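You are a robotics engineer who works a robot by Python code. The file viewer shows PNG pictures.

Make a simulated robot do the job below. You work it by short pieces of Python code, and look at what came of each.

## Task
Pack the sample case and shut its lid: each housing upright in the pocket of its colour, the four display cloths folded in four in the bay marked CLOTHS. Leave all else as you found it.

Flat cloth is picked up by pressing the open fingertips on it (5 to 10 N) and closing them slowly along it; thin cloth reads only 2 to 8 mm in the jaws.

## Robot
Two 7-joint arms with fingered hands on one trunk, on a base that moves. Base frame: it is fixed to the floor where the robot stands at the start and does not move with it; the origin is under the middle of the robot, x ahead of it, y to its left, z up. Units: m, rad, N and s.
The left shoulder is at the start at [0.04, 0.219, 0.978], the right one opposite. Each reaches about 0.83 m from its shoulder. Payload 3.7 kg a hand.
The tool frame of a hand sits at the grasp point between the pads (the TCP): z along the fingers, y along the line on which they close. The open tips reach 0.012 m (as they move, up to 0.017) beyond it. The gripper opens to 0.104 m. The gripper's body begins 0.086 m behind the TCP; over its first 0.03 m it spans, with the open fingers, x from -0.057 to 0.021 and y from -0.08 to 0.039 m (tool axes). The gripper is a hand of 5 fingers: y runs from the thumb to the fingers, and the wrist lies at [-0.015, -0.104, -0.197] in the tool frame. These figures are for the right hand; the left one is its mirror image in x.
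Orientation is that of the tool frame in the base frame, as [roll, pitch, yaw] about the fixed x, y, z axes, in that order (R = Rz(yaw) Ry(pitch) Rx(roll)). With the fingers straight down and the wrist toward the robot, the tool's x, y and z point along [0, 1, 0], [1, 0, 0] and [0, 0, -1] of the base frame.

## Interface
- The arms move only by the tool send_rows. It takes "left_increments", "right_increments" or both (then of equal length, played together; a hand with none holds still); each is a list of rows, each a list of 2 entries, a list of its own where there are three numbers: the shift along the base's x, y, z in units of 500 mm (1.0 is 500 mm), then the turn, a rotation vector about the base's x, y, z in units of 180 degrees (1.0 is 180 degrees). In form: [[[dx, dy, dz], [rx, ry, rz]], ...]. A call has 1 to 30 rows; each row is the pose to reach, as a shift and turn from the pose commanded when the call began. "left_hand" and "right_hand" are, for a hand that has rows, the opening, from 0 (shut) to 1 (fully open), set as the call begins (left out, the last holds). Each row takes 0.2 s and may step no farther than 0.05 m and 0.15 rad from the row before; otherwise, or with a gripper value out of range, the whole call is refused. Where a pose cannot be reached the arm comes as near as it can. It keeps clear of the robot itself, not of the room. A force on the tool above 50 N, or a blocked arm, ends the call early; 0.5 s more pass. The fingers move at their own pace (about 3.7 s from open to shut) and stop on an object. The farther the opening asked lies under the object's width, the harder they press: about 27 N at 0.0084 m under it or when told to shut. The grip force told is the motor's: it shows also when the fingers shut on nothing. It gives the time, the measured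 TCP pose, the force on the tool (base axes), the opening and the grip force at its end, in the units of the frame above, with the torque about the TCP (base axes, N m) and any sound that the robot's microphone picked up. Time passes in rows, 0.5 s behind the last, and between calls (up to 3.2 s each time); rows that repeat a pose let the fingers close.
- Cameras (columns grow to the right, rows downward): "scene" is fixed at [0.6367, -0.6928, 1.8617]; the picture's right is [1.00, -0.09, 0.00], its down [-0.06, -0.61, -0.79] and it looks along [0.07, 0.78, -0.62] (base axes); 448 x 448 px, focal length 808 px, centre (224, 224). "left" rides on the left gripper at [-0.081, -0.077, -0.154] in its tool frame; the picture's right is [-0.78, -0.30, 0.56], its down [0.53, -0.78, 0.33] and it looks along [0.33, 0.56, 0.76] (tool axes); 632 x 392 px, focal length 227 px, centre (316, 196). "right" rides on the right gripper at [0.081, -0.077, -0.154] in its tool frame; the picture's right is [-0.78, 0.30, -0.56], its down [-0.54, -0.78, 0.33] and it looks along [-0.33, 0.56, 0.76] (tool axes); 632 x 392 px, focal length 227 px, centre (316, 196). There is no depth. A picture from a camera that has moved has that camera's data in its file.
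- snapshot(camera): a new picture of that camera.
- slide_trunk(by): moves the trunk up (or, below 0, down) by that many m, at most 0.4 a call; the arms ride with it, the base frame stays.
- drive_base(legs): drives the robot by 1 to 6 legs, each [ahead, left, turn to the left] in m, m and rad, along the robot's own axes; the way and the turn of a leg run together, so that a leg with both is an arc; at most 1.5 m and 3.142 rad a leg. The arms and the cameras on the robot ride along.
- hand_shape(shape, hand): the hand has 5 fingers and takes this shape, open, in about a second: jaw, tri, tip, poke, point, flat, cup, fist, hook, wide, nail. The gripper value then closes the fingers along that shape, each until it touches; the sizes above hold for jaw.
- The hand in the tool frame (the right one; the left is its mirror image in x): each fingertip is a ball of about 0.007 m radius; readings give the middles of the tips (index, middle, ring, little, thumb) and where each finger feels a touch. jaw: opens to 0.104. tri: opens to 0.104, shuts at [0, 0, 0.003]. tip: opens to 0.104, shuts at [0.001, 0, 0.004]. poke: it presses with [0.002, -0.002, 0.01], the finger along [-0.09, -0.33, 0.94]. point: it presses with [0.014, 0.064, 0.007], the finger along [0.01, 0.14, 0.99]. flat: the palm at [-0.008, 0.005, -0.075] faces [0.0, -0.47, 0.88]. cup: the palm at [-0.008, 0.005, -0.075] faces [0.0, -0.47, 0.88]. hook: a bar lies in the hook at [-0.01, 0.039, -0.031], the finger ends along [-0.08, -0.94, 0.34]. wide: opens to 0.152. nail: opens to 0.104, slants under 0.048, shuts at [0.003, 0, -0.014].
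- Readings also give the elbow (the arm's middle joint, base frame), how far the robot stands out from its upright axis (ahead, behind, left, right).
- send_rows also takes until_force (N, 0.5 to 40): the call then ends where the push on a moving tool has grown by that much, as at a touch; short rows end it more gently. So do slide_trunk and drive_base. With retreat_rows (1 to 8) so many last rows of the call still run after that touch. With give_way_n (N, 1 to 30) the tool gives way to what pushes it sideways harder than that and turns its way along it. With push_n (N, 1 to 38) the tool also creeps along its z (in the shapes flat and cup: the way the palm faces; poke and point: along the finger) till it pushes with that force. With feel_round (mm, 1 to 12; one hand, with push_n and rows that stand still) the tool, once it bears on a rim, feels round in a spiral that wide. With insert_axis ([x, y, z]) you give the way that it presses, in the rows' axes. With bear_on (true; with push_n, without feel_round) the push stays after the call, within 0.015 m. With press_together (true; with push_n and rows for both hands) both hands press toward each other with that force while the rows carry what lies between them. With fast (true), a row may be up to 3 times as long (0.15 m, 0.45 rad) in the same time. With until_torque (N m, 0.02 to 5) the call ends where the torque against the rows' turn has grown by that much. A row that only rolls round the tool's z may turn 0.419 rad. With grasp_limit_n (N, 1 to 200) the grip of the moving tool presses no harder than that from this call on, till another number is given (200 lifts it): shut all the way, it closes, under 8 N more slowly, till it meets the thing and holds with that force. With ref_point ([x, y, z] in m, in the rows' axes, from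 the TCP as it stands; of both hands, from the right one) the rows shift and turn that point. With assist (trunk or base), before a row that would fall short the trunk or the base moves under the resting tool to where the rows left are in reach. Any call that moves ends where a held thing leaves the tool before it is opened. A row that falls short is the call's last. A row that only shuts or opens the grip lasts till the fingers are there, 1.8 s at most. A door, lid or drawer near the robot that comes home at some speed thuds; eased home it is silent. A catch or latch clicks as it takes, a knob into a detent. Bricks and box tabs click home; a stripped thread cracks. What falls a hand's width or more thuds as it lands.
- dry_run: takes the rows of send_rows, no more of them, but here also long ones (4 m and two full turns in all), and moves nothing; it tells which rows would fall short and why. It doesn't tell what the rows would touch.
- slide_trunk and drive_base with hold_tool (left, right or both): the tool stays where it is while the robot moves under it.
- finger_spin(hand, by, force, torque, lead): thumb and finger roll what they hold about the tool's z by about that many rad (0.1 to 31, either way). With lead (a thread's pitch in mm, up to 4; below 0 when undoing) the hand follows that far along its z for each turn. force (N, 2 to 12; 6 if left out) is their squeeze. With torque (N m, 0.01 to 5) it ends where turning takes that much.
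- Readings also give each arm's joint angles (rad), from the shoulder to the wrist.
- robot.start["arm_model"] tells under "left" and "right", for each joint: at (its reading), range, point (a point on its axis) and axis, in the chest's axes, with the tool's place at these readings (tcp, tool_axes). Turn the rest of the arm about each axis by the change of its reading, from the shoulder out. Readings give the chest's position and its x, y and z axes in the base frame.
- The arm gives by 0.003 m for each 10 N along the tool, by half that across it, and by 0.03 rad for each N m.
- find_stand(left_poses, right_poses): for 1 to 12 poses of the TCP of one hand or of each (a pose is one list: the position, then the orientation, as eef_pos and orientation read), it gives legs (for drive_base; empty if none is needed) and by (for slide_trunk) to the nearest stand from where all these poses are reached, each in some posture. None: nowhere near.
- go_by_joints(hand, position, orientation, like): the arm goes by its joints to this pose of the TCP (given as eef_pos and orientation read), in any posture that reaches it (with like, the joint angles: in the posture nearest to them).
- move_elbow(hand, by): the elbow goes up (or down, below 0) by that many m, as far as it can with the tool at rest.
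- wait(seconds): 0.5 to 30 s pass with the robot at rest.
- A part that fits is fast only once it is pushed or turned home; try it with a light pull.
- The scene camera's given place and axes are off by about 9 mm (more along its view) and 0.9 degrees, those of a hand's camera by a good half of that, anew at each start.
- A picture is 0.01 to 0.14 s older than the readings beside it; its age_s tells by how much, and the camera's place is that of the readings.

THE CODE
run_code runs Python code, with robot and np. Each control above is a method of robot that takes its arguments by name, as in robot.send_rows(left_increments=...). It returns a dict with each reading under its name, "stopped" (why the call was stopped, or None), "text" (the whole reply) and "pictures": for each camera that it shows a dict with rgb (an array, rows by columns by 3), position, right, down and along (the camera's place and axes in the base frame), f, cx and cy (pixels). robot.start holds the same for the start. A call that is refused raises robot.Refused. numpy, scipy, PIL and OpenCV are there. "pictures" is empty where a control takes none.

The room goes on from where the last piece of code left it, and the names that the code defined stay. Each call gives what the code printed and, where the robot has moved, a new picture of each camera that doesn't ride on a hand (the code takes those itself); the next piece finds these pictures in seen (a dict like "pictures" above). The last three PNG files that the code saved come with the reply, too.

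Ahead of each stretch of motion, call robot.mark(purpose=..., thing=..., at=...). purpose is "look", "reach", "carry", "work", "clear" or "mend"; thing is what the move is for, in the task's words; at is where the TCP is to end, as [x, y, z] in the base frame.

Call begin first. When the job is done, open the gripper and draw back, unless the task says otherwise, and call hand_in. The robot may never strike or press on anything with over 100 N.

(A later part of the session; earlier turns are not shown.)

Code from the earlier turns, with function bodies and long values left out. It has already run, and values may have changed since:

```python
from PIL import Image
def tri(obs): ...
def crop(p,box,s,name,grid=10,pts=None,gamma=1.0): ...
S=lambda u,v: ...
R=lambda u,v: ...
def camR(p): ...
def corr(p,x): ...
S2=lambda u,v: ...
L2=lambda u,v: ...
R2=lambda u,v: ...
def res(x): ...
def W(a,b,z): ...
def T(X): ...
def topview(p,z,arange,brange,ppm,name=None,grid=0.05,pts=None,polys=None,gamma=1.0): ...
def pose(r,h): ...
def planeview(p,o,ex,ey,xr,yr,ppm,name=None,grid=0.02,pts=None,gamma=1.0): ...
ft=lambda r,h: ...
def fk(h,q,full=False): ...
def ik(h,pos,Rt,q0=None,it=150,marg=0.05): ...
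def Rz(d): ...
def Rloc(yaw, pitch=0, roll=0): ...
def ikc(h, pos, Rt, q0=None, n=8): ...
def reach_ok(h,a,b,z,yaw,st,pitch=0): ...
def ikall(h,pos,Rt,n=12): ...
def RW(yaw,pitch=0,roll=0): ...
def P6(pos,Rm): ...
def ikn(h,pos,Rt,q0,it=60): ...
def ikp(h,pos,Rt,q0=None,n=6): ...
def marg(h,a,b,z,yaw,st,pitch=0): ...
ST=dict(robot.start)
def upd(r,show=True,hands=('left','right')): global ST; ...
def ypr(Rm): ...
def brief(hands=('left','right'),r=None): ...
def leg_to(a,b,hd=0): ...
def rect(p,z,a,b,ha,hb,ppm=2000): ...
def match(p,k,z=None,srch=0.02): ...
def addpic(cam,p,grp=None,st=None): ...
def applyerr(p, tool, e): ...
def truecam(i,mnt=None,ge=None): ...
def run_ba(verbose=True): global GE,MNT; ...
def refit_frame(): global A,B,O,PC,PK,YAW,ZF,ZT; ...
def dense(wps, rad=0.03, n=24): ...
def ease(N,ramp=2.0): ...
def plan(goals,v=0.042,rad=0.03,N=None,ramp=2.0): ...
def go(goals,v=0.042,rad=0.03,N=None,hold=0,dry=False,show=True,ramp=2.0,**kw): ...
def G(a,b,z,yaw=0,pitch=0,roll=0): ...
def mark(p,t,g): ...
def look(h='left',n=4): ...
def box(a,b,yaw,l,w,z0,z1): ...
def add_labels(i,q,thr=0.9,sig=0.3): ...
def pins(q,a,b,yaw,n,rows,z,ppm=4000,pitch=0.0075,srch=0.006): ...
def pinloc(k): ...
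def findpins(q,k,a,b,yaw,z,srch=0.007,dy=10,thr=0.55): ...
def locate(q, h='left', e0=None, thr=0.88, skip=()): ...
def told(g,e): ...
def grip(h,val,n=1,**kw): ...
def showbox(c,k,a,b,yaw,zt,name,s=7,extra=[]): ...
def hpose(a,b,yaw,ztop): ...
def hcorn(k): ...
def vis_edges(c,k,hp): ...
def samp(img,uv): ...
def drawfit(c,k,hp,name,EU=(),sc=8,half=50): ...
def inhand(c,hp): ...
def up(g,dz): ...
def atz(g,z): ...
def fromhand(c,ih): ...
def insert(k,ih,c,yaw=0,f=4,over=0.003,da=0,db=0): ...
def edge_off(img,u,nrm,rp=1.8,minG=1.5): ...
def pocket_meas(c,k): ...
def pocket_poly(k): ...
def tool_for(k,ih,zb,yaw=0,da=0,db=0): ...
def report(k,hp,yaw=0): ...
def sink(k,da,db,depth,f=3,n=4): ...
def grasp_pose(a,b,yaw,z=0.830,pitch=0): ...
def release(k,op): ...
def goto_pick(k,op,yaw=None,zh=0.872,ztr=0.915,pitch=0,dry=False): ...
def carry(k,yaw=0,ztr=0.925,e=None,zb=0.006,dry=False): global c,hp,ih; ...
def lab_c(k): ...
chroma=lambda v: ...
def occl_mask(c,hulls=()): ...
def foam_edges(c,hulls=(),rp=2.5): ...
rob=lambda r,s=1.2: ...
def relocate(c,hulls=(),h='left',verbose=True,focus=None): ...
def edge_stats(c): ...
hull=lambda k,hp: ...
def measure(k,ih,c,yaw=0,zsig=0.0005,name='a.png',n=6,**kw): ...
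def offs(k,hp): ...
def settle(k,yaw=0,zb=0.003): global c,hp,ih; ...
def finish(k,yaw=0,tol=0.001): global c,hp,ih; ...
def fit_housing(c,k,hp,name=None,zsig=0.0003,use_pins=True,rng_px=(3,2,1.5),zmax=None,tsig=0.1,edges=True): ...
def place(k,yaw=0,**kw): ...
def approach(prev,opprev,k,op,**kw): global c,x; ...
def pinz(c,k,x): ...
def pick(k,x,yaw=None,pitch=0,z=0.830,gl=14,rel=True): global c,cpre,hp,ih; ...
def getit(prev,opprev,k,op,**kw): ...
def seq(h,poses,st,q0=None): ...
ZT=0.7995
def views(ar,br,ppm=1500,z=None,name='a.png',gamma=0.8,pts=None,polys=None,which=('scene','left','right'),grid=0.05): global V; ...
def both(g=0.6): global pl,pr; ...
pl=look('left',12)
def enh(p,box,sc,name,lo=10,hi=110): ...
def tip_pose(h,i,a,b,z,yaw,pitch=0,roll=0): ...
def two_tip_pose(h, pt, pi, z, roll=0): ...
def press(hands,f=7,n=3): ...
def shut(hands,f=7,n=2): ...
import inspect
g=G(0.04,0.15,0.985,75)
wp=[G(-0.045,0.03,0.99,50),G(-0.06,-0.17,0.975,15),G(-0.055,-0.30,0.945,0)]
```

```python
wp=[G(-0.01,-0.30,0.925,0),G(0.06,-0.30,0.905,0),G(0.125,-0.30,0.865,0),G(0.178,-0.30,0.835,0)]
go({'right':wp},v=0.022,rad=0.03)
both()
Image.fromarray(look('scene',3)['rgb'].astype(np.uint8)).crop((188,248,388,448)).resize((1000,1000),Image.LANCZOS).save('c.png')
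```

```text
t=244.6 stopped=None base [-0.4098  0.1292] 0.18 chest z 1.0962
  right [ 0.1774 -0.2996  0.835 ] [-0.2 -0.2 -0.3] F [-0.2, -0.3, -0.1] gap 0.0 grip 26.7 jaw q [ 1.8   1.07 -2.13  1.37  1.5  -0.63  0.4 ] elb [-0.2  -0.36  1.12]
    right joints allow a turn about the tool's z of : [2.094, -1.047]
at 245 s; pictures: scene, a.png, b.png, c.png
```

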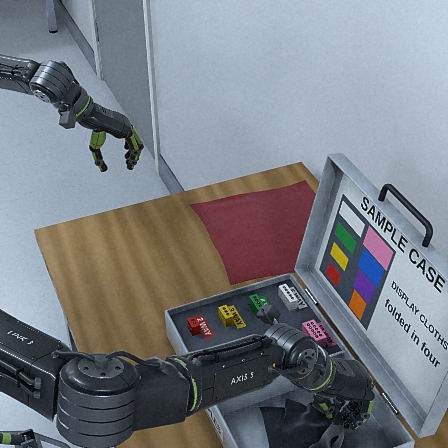

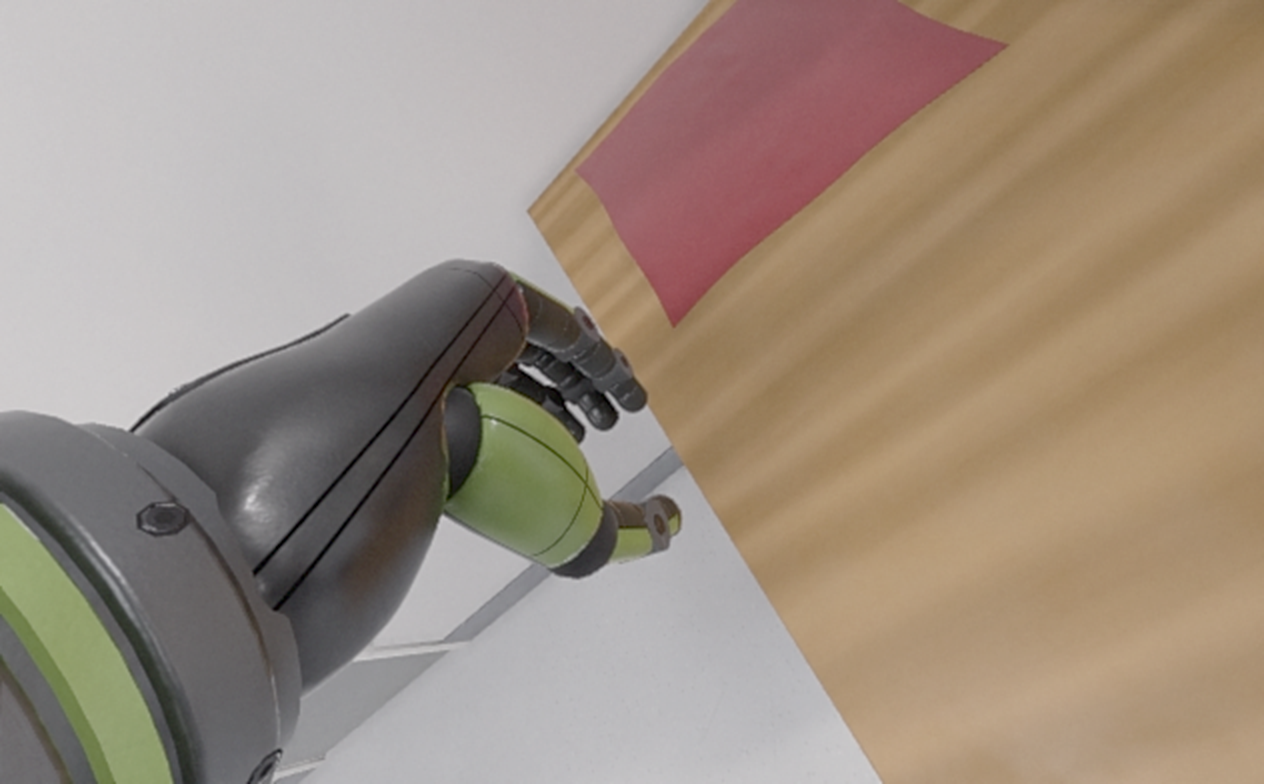

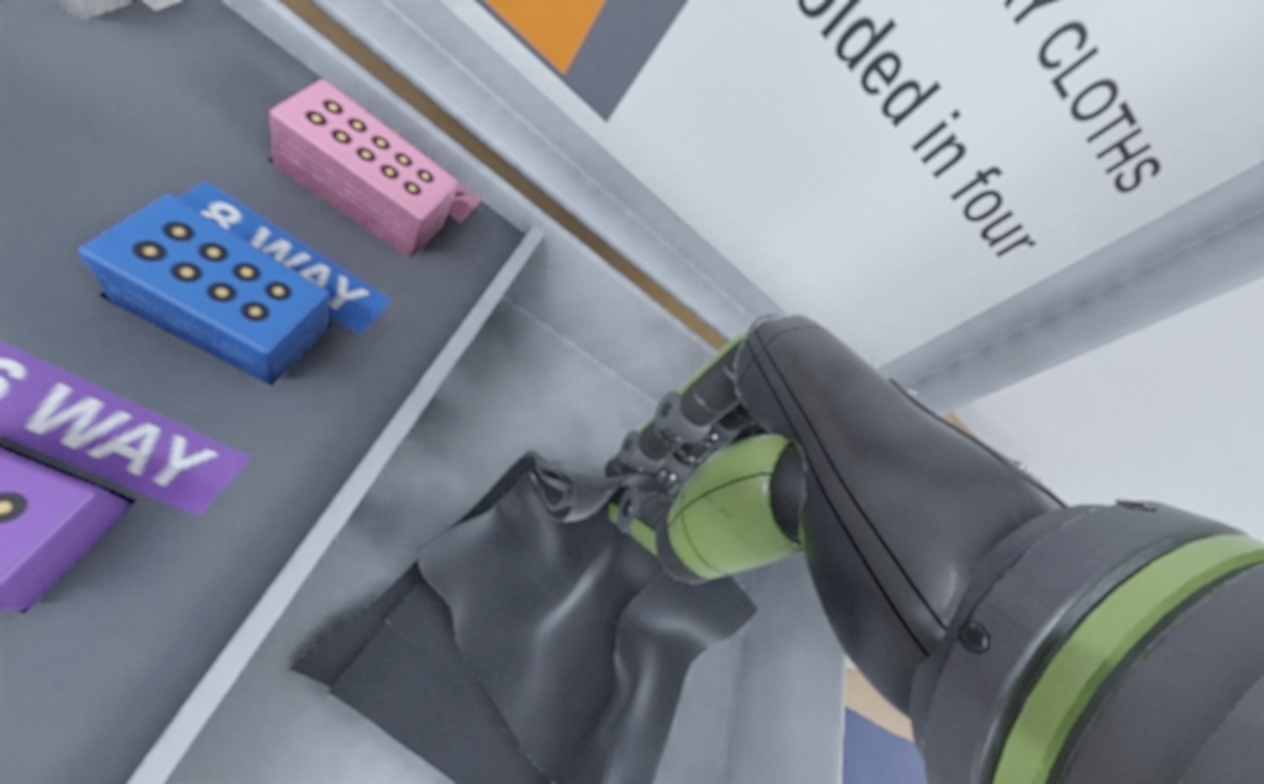

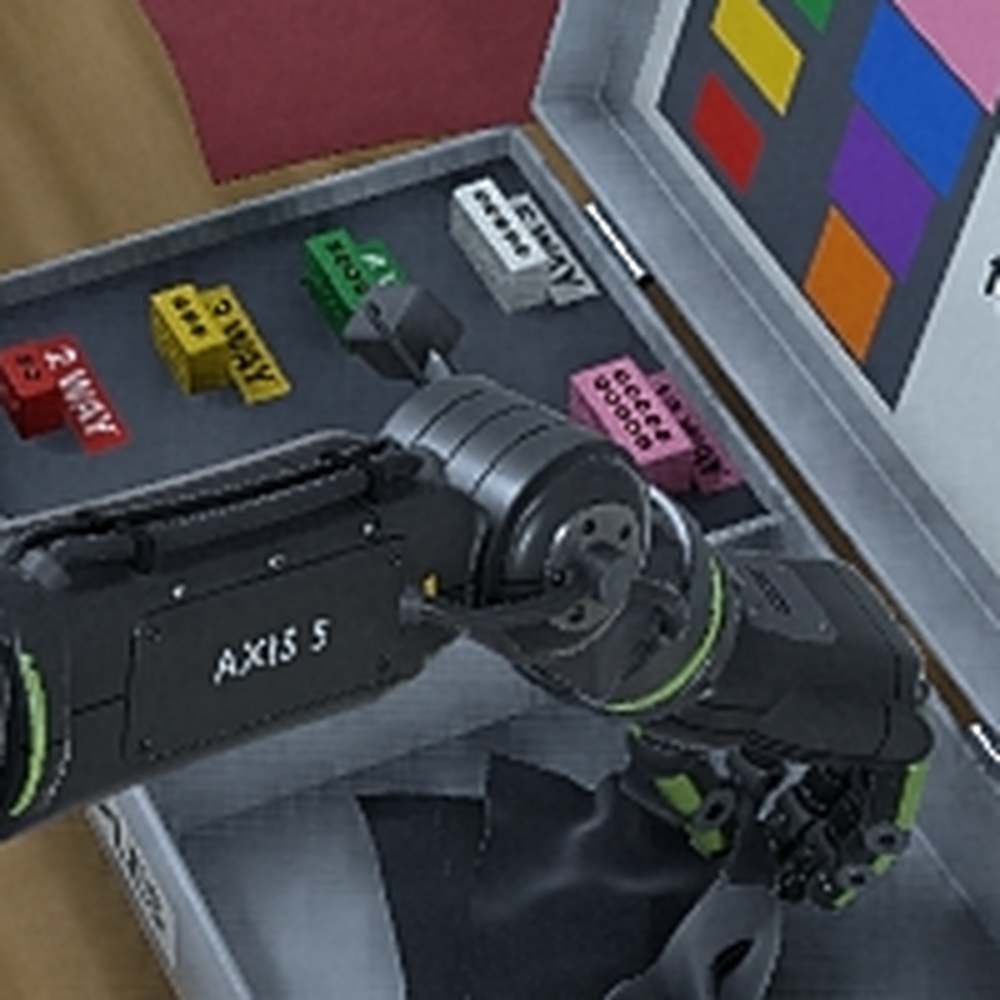

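```python
views((0.0,0.25),(-0.41,-0.20),ppm=3200,z=0.81,name='a.png',gamma=0.55,which=('scene','right'),grid=0.02)
pr=look('right',5)
crop(pr,(130,200,400,392),5,'b.png',grid=20,gamma=0.5)
```

```text
at 245 s; pictures: a.png, b.png
```

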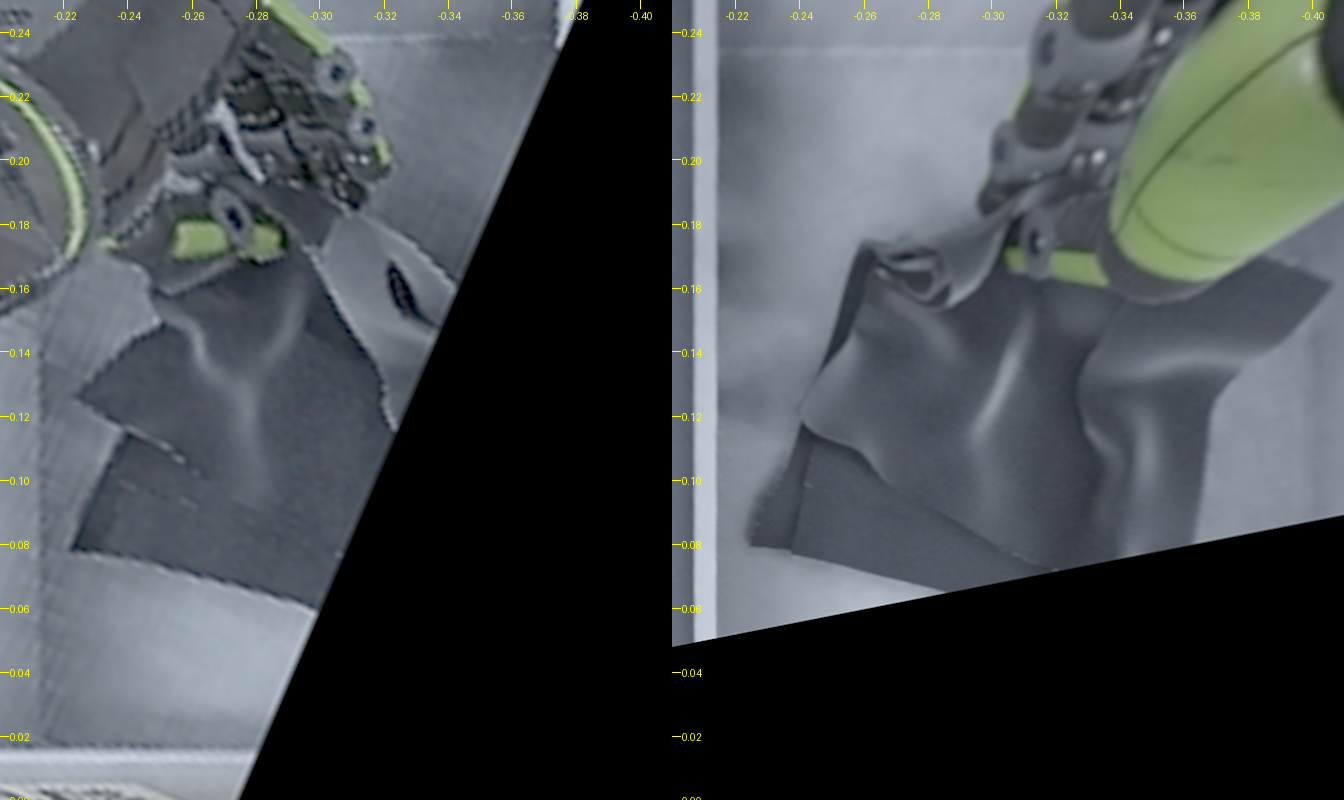

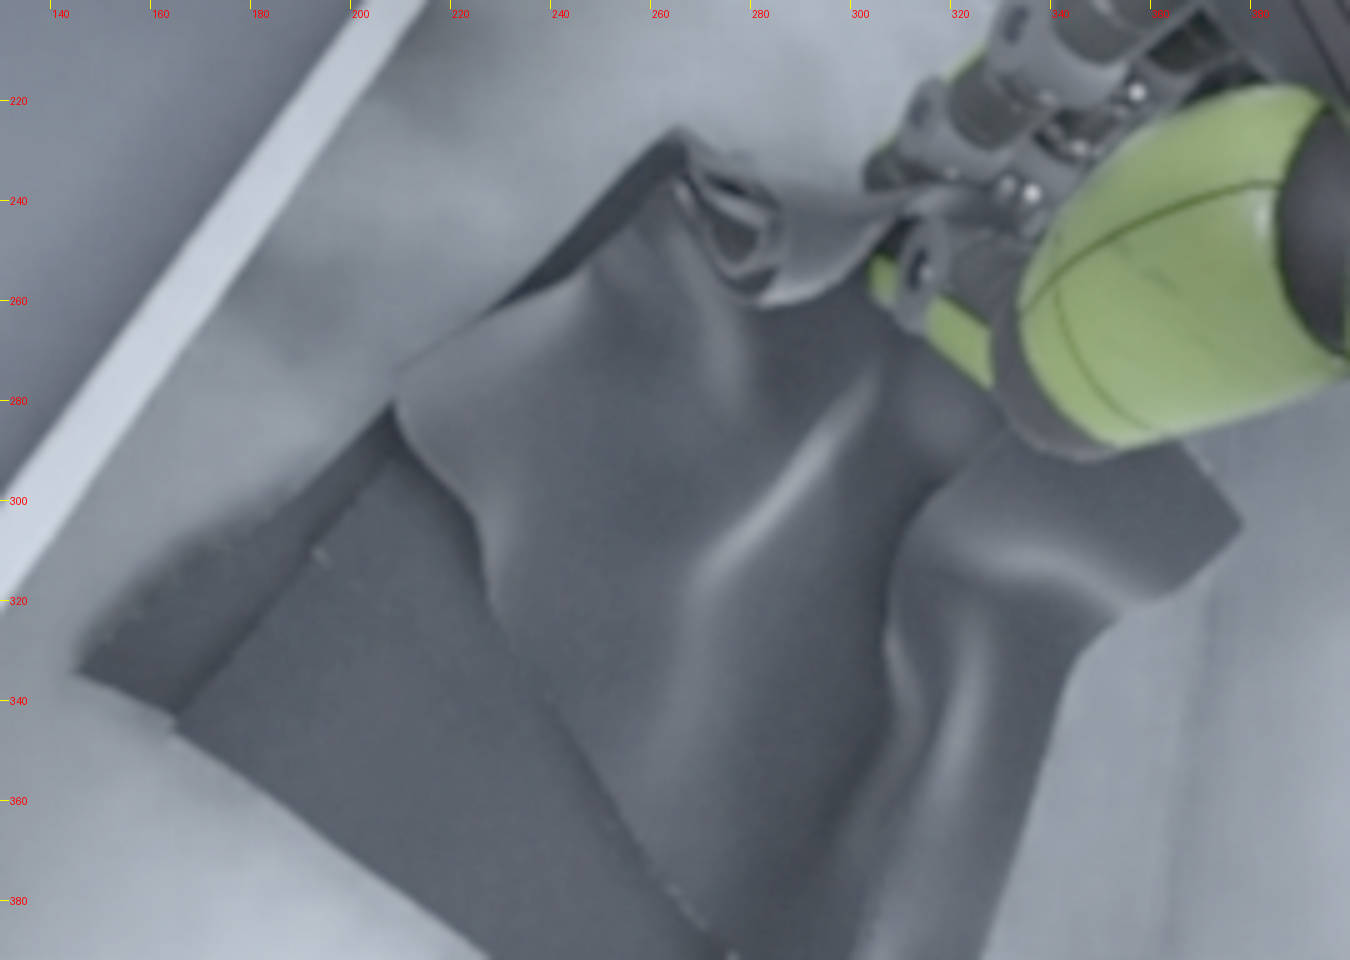

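```python
mark('clear','black cloth',G(0.08,-0.27,0.95,0))
go({'right':[G(0.183,-0.30,0.829,0)]},N=2,hold=3,right_hand=0.3)
go({'right':[G(0.198,-0.30,0.845,0),G(0.195,-0.30,0.89,0),G(0.10,-0.30,0.96,0)]},v=0.025,rad=0.02)
views((0.0,0.25),(-0.41,-0.20),ppm=3200,z=0.81,name='a.png',gamma=0.55,which=('scene','right'),grid=0.02)
pr=look('right',5)
crop(pr,(150,60,420,300),4,'b.png',grid=20,gamma=0.5)
```

```text
t=245.7 stopped=None base [-0.4098  0.1291] 0.18 chest z 1.0962
  right [ 0.1826 -0.3002  0.8292] [-0.2  0.   0.2] F [-2.7, -0.2, 0.0] gap 0.0317 grip 0.0 jaw q [ 1.77  1.06 -2.12  1.33  1.53 -0.61  0.37] elb [-0.2  -0.36  1.12]
    left_mean force : [-0.38, -0.04, -0.1]
    right_mean force : [-1.28, -0.24, -0.18]
    right_touch : [None, [-0.0108, 0.056, -0.033], None, None, None]
    right joints allow a turn about the tool's z of : [2.094, 0.0]
t=248.2 stopped=None base [-0.4098  0.1292] 0.18 chest z 1.0965
  right [ 0.0995 -0.3005  0.9597] [0.4 0.  0. ] F [-0.4, -0.1, 0.0] gap 0.0339 grip 0.0 jaw q [ 2.12  1.34 -2.02  1.7   1.46 -1.03  0.4 ] elb [-0.29 -0.4   1.14]
    right joints allow a turn about the tool's z of : [2.793, -1.92]
at 248 s; pictures: scene, a.png, b.png
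```

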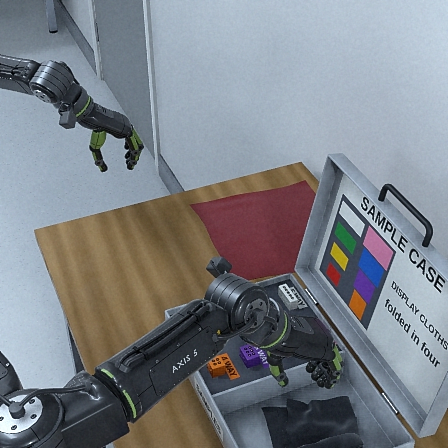

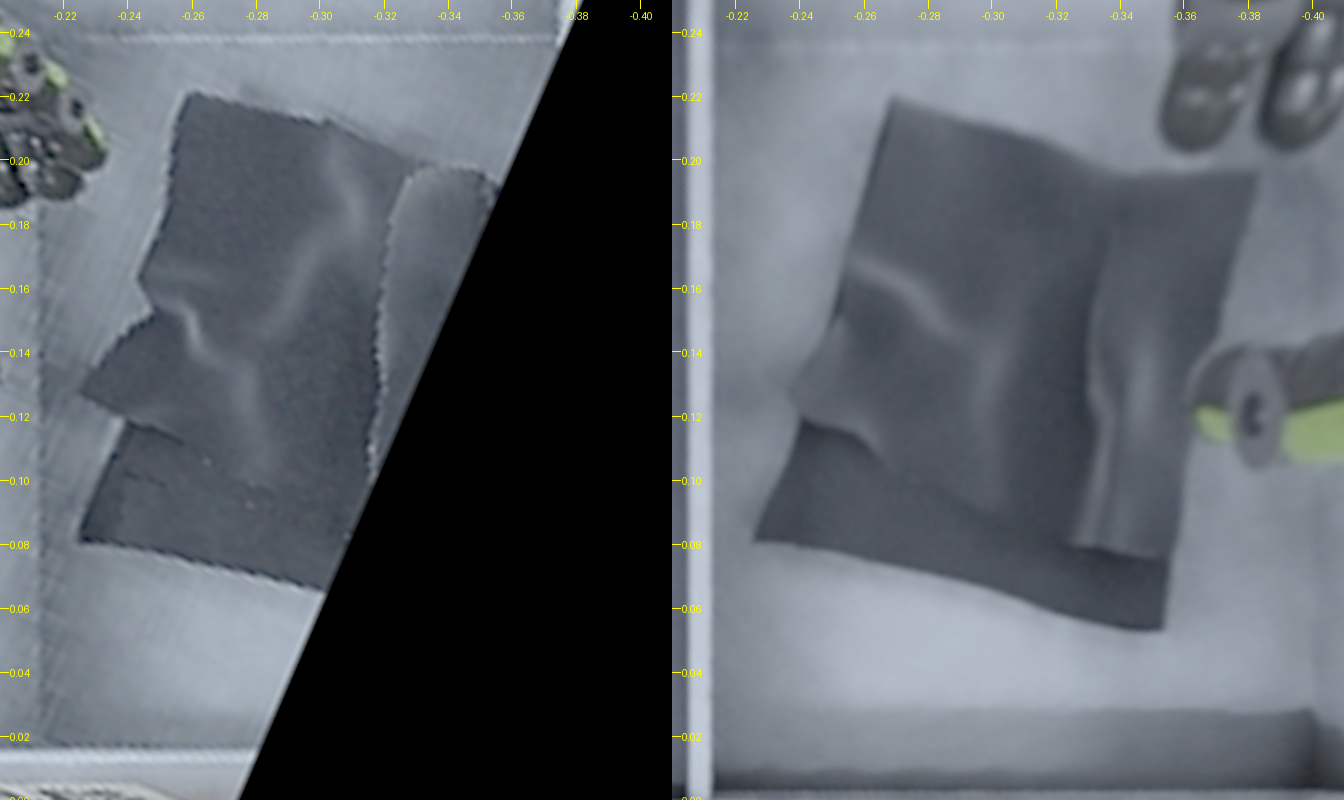

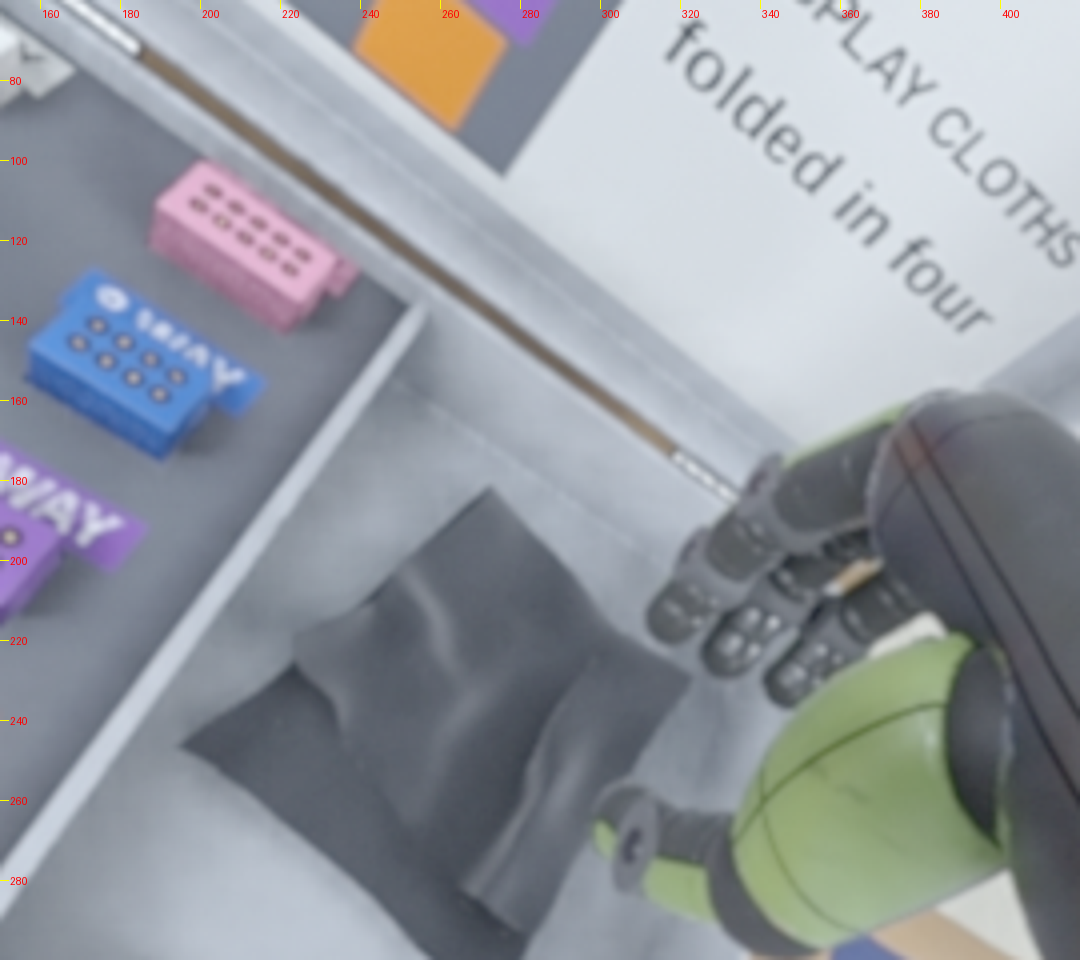

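```python
print({k:v for k,v in ST.items() if 'stand' in k or 'out' in k or 'chest' in k})
for st in [(-0.41,0.129,1.097),(-0.41,0.129,1.04),(-0.38,0.16,1.097),(-0.36,0.16,1.097),(-0.36,0.16,1.04)]:
    print(st,'R',seq('right',[(0.2,0.0985,0.9,2),(0.2935,0.0985,0.811,2),(0.29,0.0985,0.94,2),(0.0,0.0985,0.84,2),(-0.06,0.0985,0.83,2)],st),
      '| L',seq('left',[(0.2,0.2975,0.9,-10),(0.3075,0.2975,0.811,-10),(0.30,0.2975,0.94,-10),(0.0,0.2975,0.84,-10),(-0.06,0.2975,0.83,-10)],st))
gl=G(0.3075,0.2975,0.811,-10);gr=G(0.2935,0.0985,0.811,2)
go({'left':[up(gl,0.05),gl],'right':[G(0.12,-0.05,0.98,2),G(0.2,0.0985,0.9,2),gr]},dry=True)
views((0.10,0.48),(0.0,0.40),ppm=1500,name='a.png',gamma=0.8,which=('scene','left'))
```

```text
{'stands out': [0.57, 0.38, 0.58, 0.59], 'chest position': [0.2016, 0.335, 1.0965], 'chest axes': [[0.9532, 0.3023, -0.0012], [-0.3023, 0.9532, 0.0004], [0.0012, -0.0001, 1.0]], "left joints allow a turn about the tool's z of": [3.665, -2.443], "right joints allow a turn about the tool's z of": [2.793, -1.92]}
(-0.41, 0.129, 1.097) R  0.70(2) 0.41(2) 0.45(2) 0.35(4) 0.18(4) | L  0.87(6) 0.68(4) 0.77(2) 0.18(4) XX13(4)
(-0.41, 0.129, 1.04) R  0.70(2) 0.44(2) 0.42(2) 0.33(4) 0.15(4) | L  0.79(6) 0.74(2) 0.74(2) 0.16(4) XX32(4)
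(-0.38, 0.16, 1.097) R  0.80(6) 0.62(2) 0.65(2) 0.19(4) 0.03(4) | L  0.81(6) 0.78(2) 0.82(2) 0.09(4) XX54(4)
(-0.36, 0.16, 1.097) R  0.77(6) 0.68(2) 0.70(2) 0.13(4) XX15(4) | L  0.77(4) 0.85(2) 0.86(6) 0.02(4) XX88(4)
(-0.36, 0.16, 1.04) R  0.74(6) 0.69(2) 0.68(2) 0.11(4) XX33(4) | L  0.73(6) 0.87(2) 0.80(6) XX8(4) XX109(4)
16 rows: every row is in reach
left fingertips at the last pose, as now bent (base frame): [[0.861, 0.709, 0.807], [0.858, 0.726, 0.807], [0.856, 0.742, 0.81], [0.856, 0.758, 0.823], [0.807, 0.708, 0.808]]
right fingertips at the last pose, as now bent (base frame): [[0.901, 0.53, 0.807], [0.907, 0.514, 0.808], [0.912, 0.499, 0.811], [0.919, 0.485, 0.823], [0.859, 0.509, 0.808]]
at 248 s; pictures: scene, a.png
```

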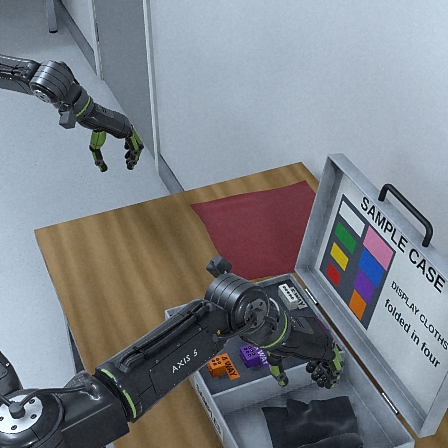

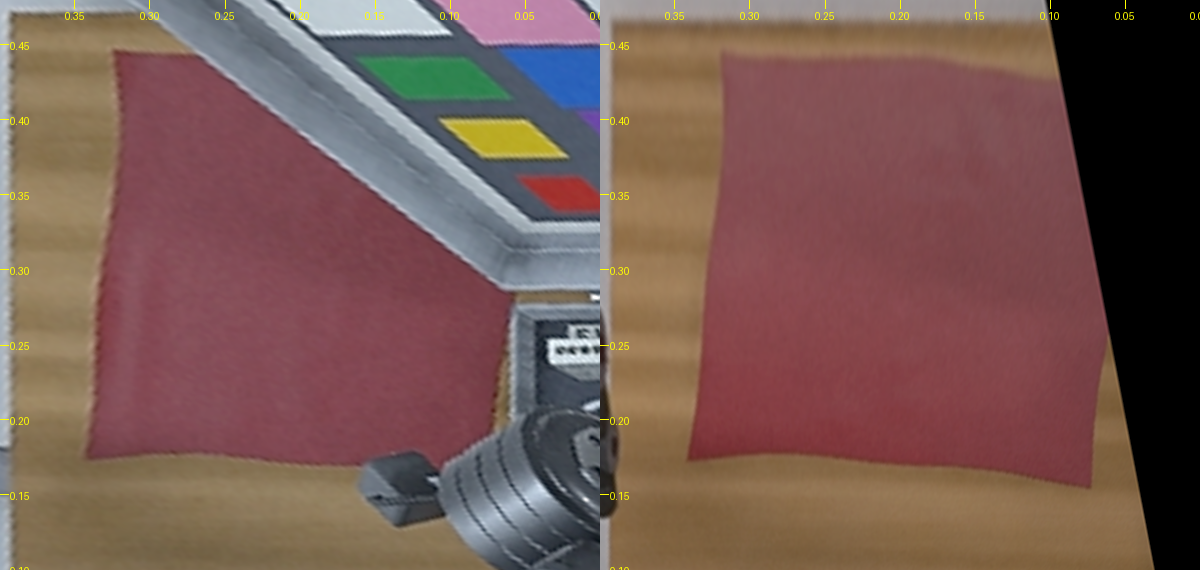

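```python
gl=G(0.305,0.2985,0.8145,-10);gr=G(0.292,0.0975,0.8145,2)
mark('reach','red cloth',gr)
wl=[G(0.20,0.33,0.90,-10),up(gl,0.035),up(gl,0.015)]
wr=[G(0.09,-0.10,0.96,0),G(0.15,0.07,0.925,2),G(0.27,0.0975,0.86,2),up(gr,0.015)]
go({'left':wl,'right':wr},v=0.044,rad=0.04,left_hand=0.5,right_hand=0.5)
views((0.10,0.48),(0.0,0.40),ppm=1500,name='a.png',gamma=0.8,pts=[W(*T(x)[:2],ZT) for h in('left','right') for x in ft(ST,h)])
for h in('left','right'): print(np.round([T(x) for x in ft(ST,h)],4))
```

```text
t=252.2 stopped=None base [-0.4098  0.1291] 0.18 chest z 1.0955
  left [0.3058 0.2994 0.8289] [-9.8  0.1  0.1] F [-0.6, -0.1, -0.4] gap 0.0506 grip 0.0 jaw q [ 1.37  0.35 -1.34  0.81  1.12 -0.93  0.34] elb [-0.07  0.44  1.04]
  right [0.2928 0.0975 0.8292] [ 2.1 -0.  -0.1] F [-0.4, -0.4, 0.0] gap 0.0508 grip 0.1 jaw q [ 1.58  0.04 -1.93  0.73  1.35 -0.85  0.87] elb [-0.05 -0.08  1.09]
    left joints allow a turn about the tool's z of : [0.524, -1.047]
    right joints allow a turn about the tool's z of : [0.524, -0.698]
[[0.3374 0.2873 0.8246]
 [0.3397 0.3049 0.825 ]
 [0.3436 0.3204 0.8281]
 [0.3488 0.3358 0.8408]
 [0.2721 0.3052 0.8251]]
[[0.3258 0.1047 0.8255]
 [0.3257 0.0878 0.8256]
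 [0.3289 0.0707 0.8294]
 [0.3299 0.0554 0.8411]
 [0.2586 0.0965 0.8253]]
at 252 s; pictures: scene, a.png
```

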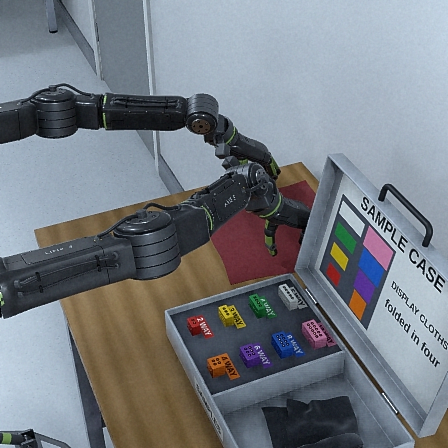

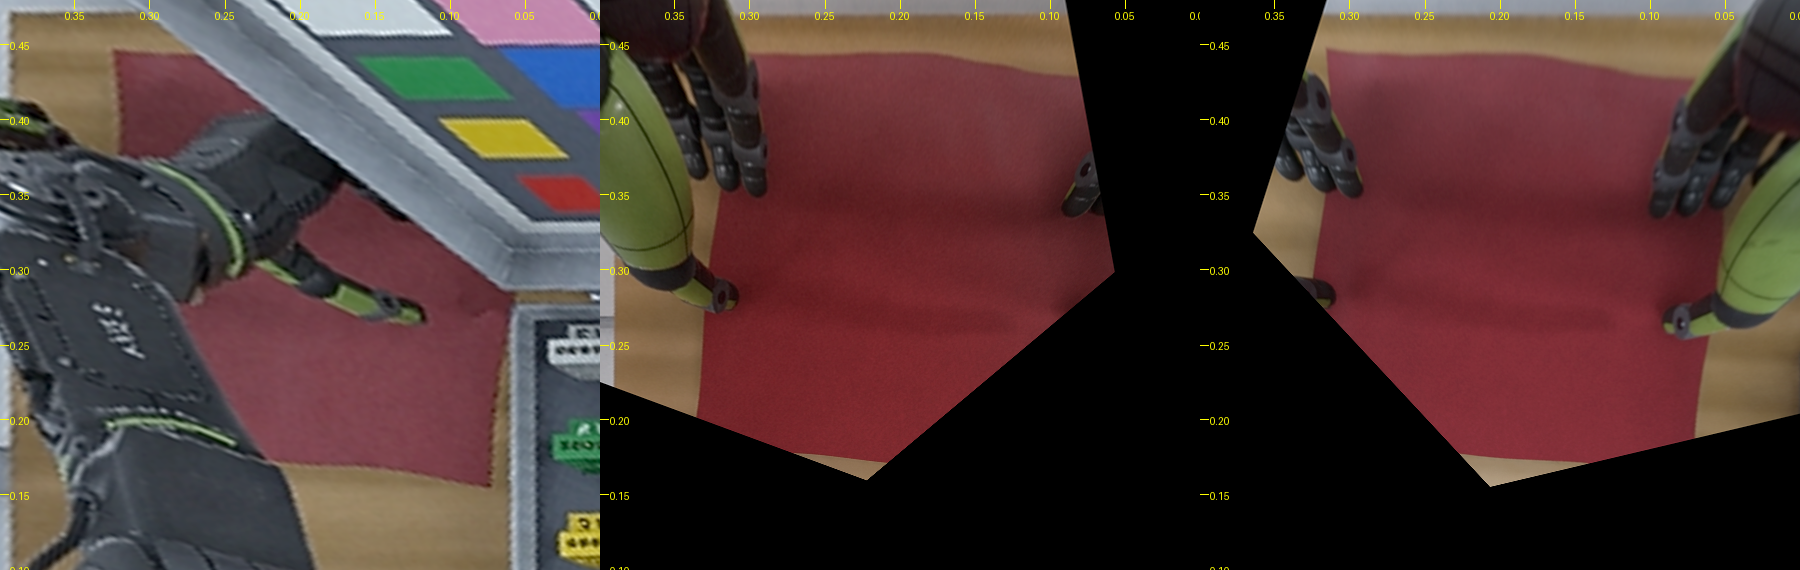

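```python
gl=G(0.305,0.294,0.8145,-10);gr=G(0.292,0.093,0.8145,2)
go({'left':[gl],'right':[gr]},N=2)
press(['left','right'],6,3)
shut(['left','right'],6)
print(ST['left_fingertips'],ST['right_fingertips'])
ok=all(ST[h+'_gripper_force']>20 for h in('left','right'))
if ok:
    mark('work','red cloth',G(0.04,0.10,0.825,2))
    go({'left':[G(0.300,0.296,0.90,-8),G(0.285,0.298,0.928,-7)],'right':[G(0.292,0.095,0.90,4),G(0.285,0.097,0.928,6)]},v=0.022,rad=0.015)
both(0.8)
```

```text
t=253.2 stopped=None base [-0.4098  0.1291] 0.18 chest z 1.0955
  left [0.3045 0.2936 0.8147] [-9.8  0.1  0.1] F [-0.2, 0.4, -0.5] gap 0.0506 grip 0.1 jaw q [ 1.35  0.33 -1.35  0.8   1.1  -0.91  0.35] elb [-0.07  0.43  1.03]
  right [0.292  0.0927 0.8144] [ 2.1 -0.1 -0.1] F [-0.1, 0.4, -0.2] gap 0.0508 grip 0.1 jaw q [ 1.55  0.05 -1.93  0.74  1.33 -0.83  0.88] elb [-0.05 -0.09  1.08]
    left joints allow a turn about the tool's z of : [0.349, -0.873]
    right joints allow a turn about the tool's z of : [0.524, -0.524]
t=254.3 stopped=None base [-0.4098  0.1292] 0.18 chest z 1.0955
  left [0.3049 0.2935 0.8117] [-9.8  0.4  0. ] F [-1.1, 0.4, 6.0] gap 0.0515 grip 0.1 jaw q [ 1.34  0.32 -1.34  0.78  1.1  -0.9   0.34] elb [-0.07  0.43  1.03]
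  right [0.2924 0.093  0.8112] [ 2.   0.2 -0.1] F [0.2, 0.0, 4.8] gap 0.0515 grip 0.0 jaw q [ 1.54  0.04 -1.93  0.72  1.32 -0.82  0.87] elb [-0.05 -0.08  1.08]
    left_mean force : [-0.49, 0.39, 3.09]
    left_touch : [None, None, None, None, [-0.0026, -0.0374, 0.012]]
    right_mean force : [0.12, -0.13, 2.05]
    left joints allow a turn about the tool's z of : [0.349, -0.873]
    right joints allow a turn about the tool's z of : [0.524, -0.524]
t=257.3 stopped=None base [-0.4098  0.1291] 0.18 chest z 1.0954
  left [0.3052 0.2928 0.8126] [-10.1   0.5  -0.1] F [-0.3, -0.8, 5.0] gap 0.0 grip 26.9 jaw q [ 1.34  0.32 -1.34  0.78  1.1  -0.89  0.34] elb [-0.07  0.43  1.03]
  right [0.292  0.0934 0.8114] [2.  0.1 0. ] F [-1.3, -1.9, 6.7] gap 0.0 grip 27.1 jaw q [ 1.54  0.04 -1.93  0.72  1.33 -0.83  0.87] elb [-0.05 -0.08  1.08]
    left_mean force : [-0.42, -0.51, 5.4]
    right_mean force : [-0.38, -0.26, 5.16]
    right_touch : [None, None, None, None, [0.0023, -0.0117, 0.0117]]
    left joints allow a turn about the tool's z of : [0.349, -0.873]
    right joints allow a turn about the tool's z of : [0.524, -0.524]
[[-0.0069, -0.001, 0.0024], [0.0097, 0.0002, 0.0042], [0.0265, 0.0003, 0.0003], [0.0417, 0.0022, -0.012], [-0.0003, -0.0077, 0.0028]] [[0.0066, 0.0028, 0.0043], [-0.0107, -0.0005, 0.0036], [-0.0274, -0.0007, -0.0002], [-0.0427, 0.0012, -0.0126], [-0.0003, -0.0079, 0.0028]]
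t=259.5 stopped=None base [-0.4098  0.1291] 0.18 chest z 1.0968
  left [0.2839 0.2994 0.9242] [-7.1 -0.6 -0.1] F [-0.5, 0.1, -0.7] gap 0.0 grip 26.9 jaw q [ 1.49  0.43 -1.29  1.02  1.1  -1.17  0.47] elb [-0.08  0.46  1.08]
  right [0.2848 0.0969 0.9247] [ 5.7 -0.2  0. ] F [-0.3, -0.3, -0.1] gap 0.0 grip 26.9 jaw q [ 1.73  0.11 -1.83  0.85  1.42 -0.98  0.76] elb [-0.05 -0.11  1.14]
    left joints allow a turn about the tool's z of : [0.698, -1.222]
    right joints allow a turn about the tool's z of : [0.698, -0.698]
at 261 s; pictures: scene, a.png, b.png
```

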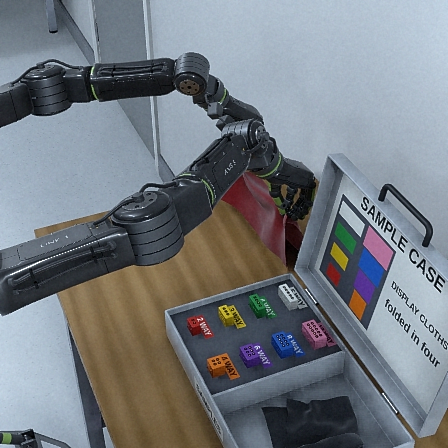

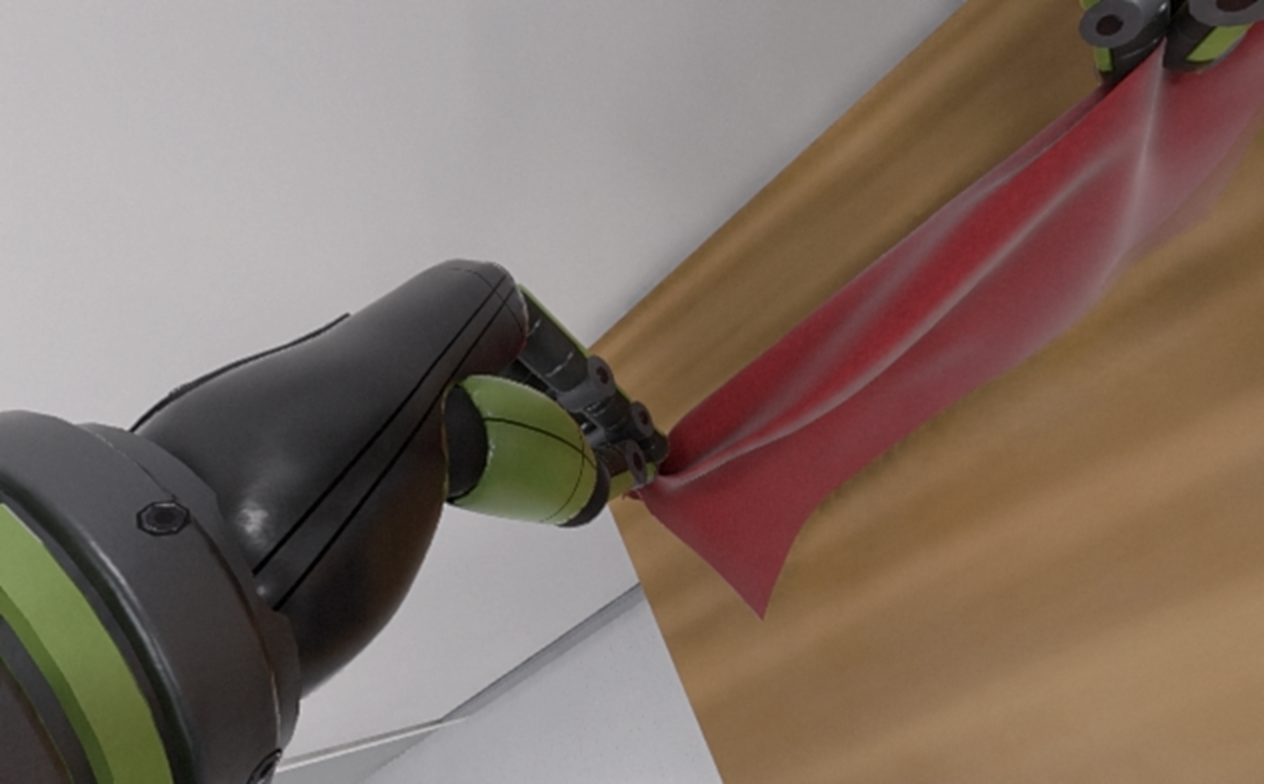

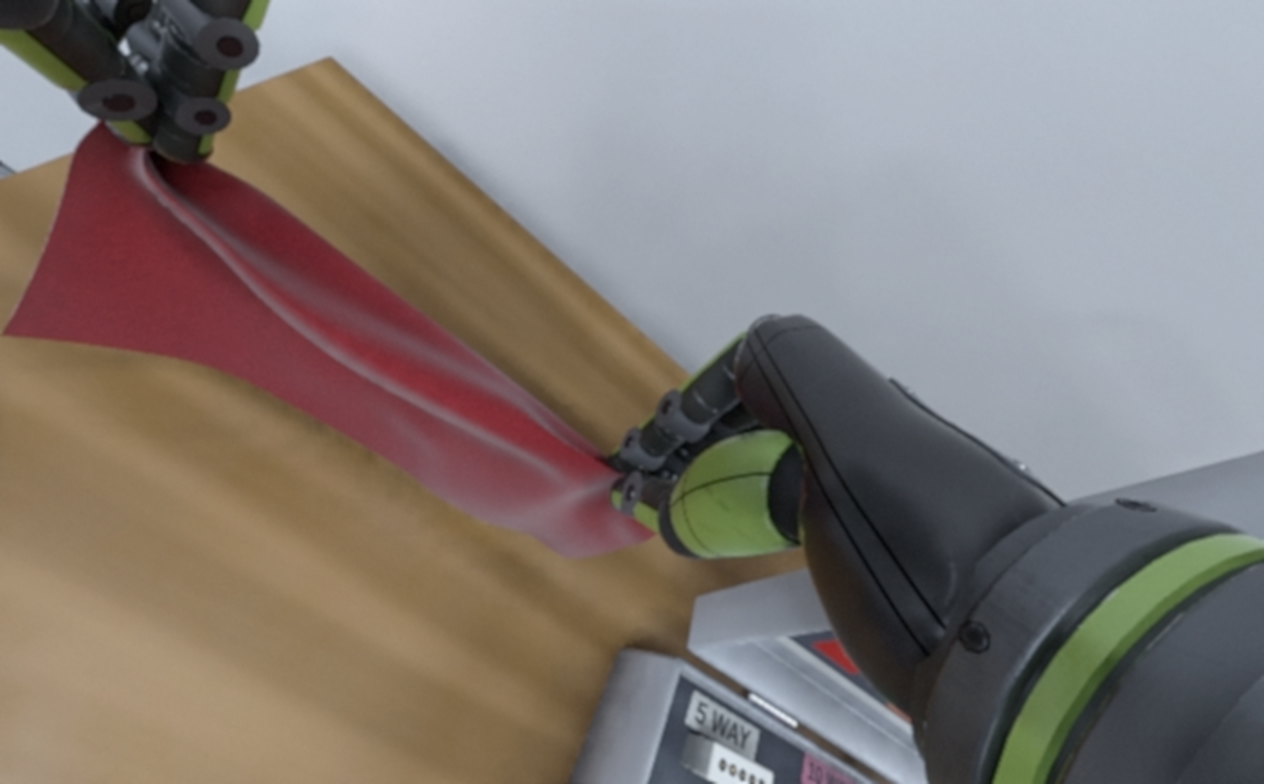

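```python
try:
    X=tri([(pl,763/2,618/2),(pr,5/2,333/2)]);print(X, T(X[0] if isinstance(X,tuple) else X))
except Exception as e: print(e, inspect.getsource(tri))
path=[(0.23,0.912),(0.16,0.89),(0.10,0.862),(0.045,0.832)]
go({'left':[G(a,0.301,z,-7) for a,z in path],'right':[G(a,0.097,z,7) for a,z in path]},v=0.026,rad=0.03)
both(0.8)
views((-0.05,0.25),(0.0,0.40),ppm=1500,name='c.png',gamma=0.8)
```

```text
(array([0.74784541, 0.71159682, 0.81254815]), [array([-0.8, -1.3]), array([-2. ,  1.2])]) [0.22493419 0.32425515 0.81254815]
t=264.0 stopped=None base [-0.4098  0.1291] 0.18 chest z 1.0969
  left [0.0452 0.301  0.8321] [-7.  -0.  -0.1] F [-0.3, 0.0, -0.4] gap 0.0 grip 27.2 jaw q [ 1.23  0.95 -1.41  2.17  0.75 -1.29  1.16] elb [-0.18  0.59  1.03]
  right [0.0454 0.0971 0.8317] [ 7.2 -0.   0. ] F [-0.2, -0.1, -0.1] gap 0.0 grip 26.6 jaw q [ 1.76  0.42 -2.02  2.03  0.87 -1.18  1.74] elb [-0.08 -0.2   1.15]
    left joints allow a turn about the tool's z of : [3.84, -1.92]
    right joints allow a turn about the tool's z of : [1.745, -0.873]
at 264 s; pictures: scene, a.png, b.png, c.png
```

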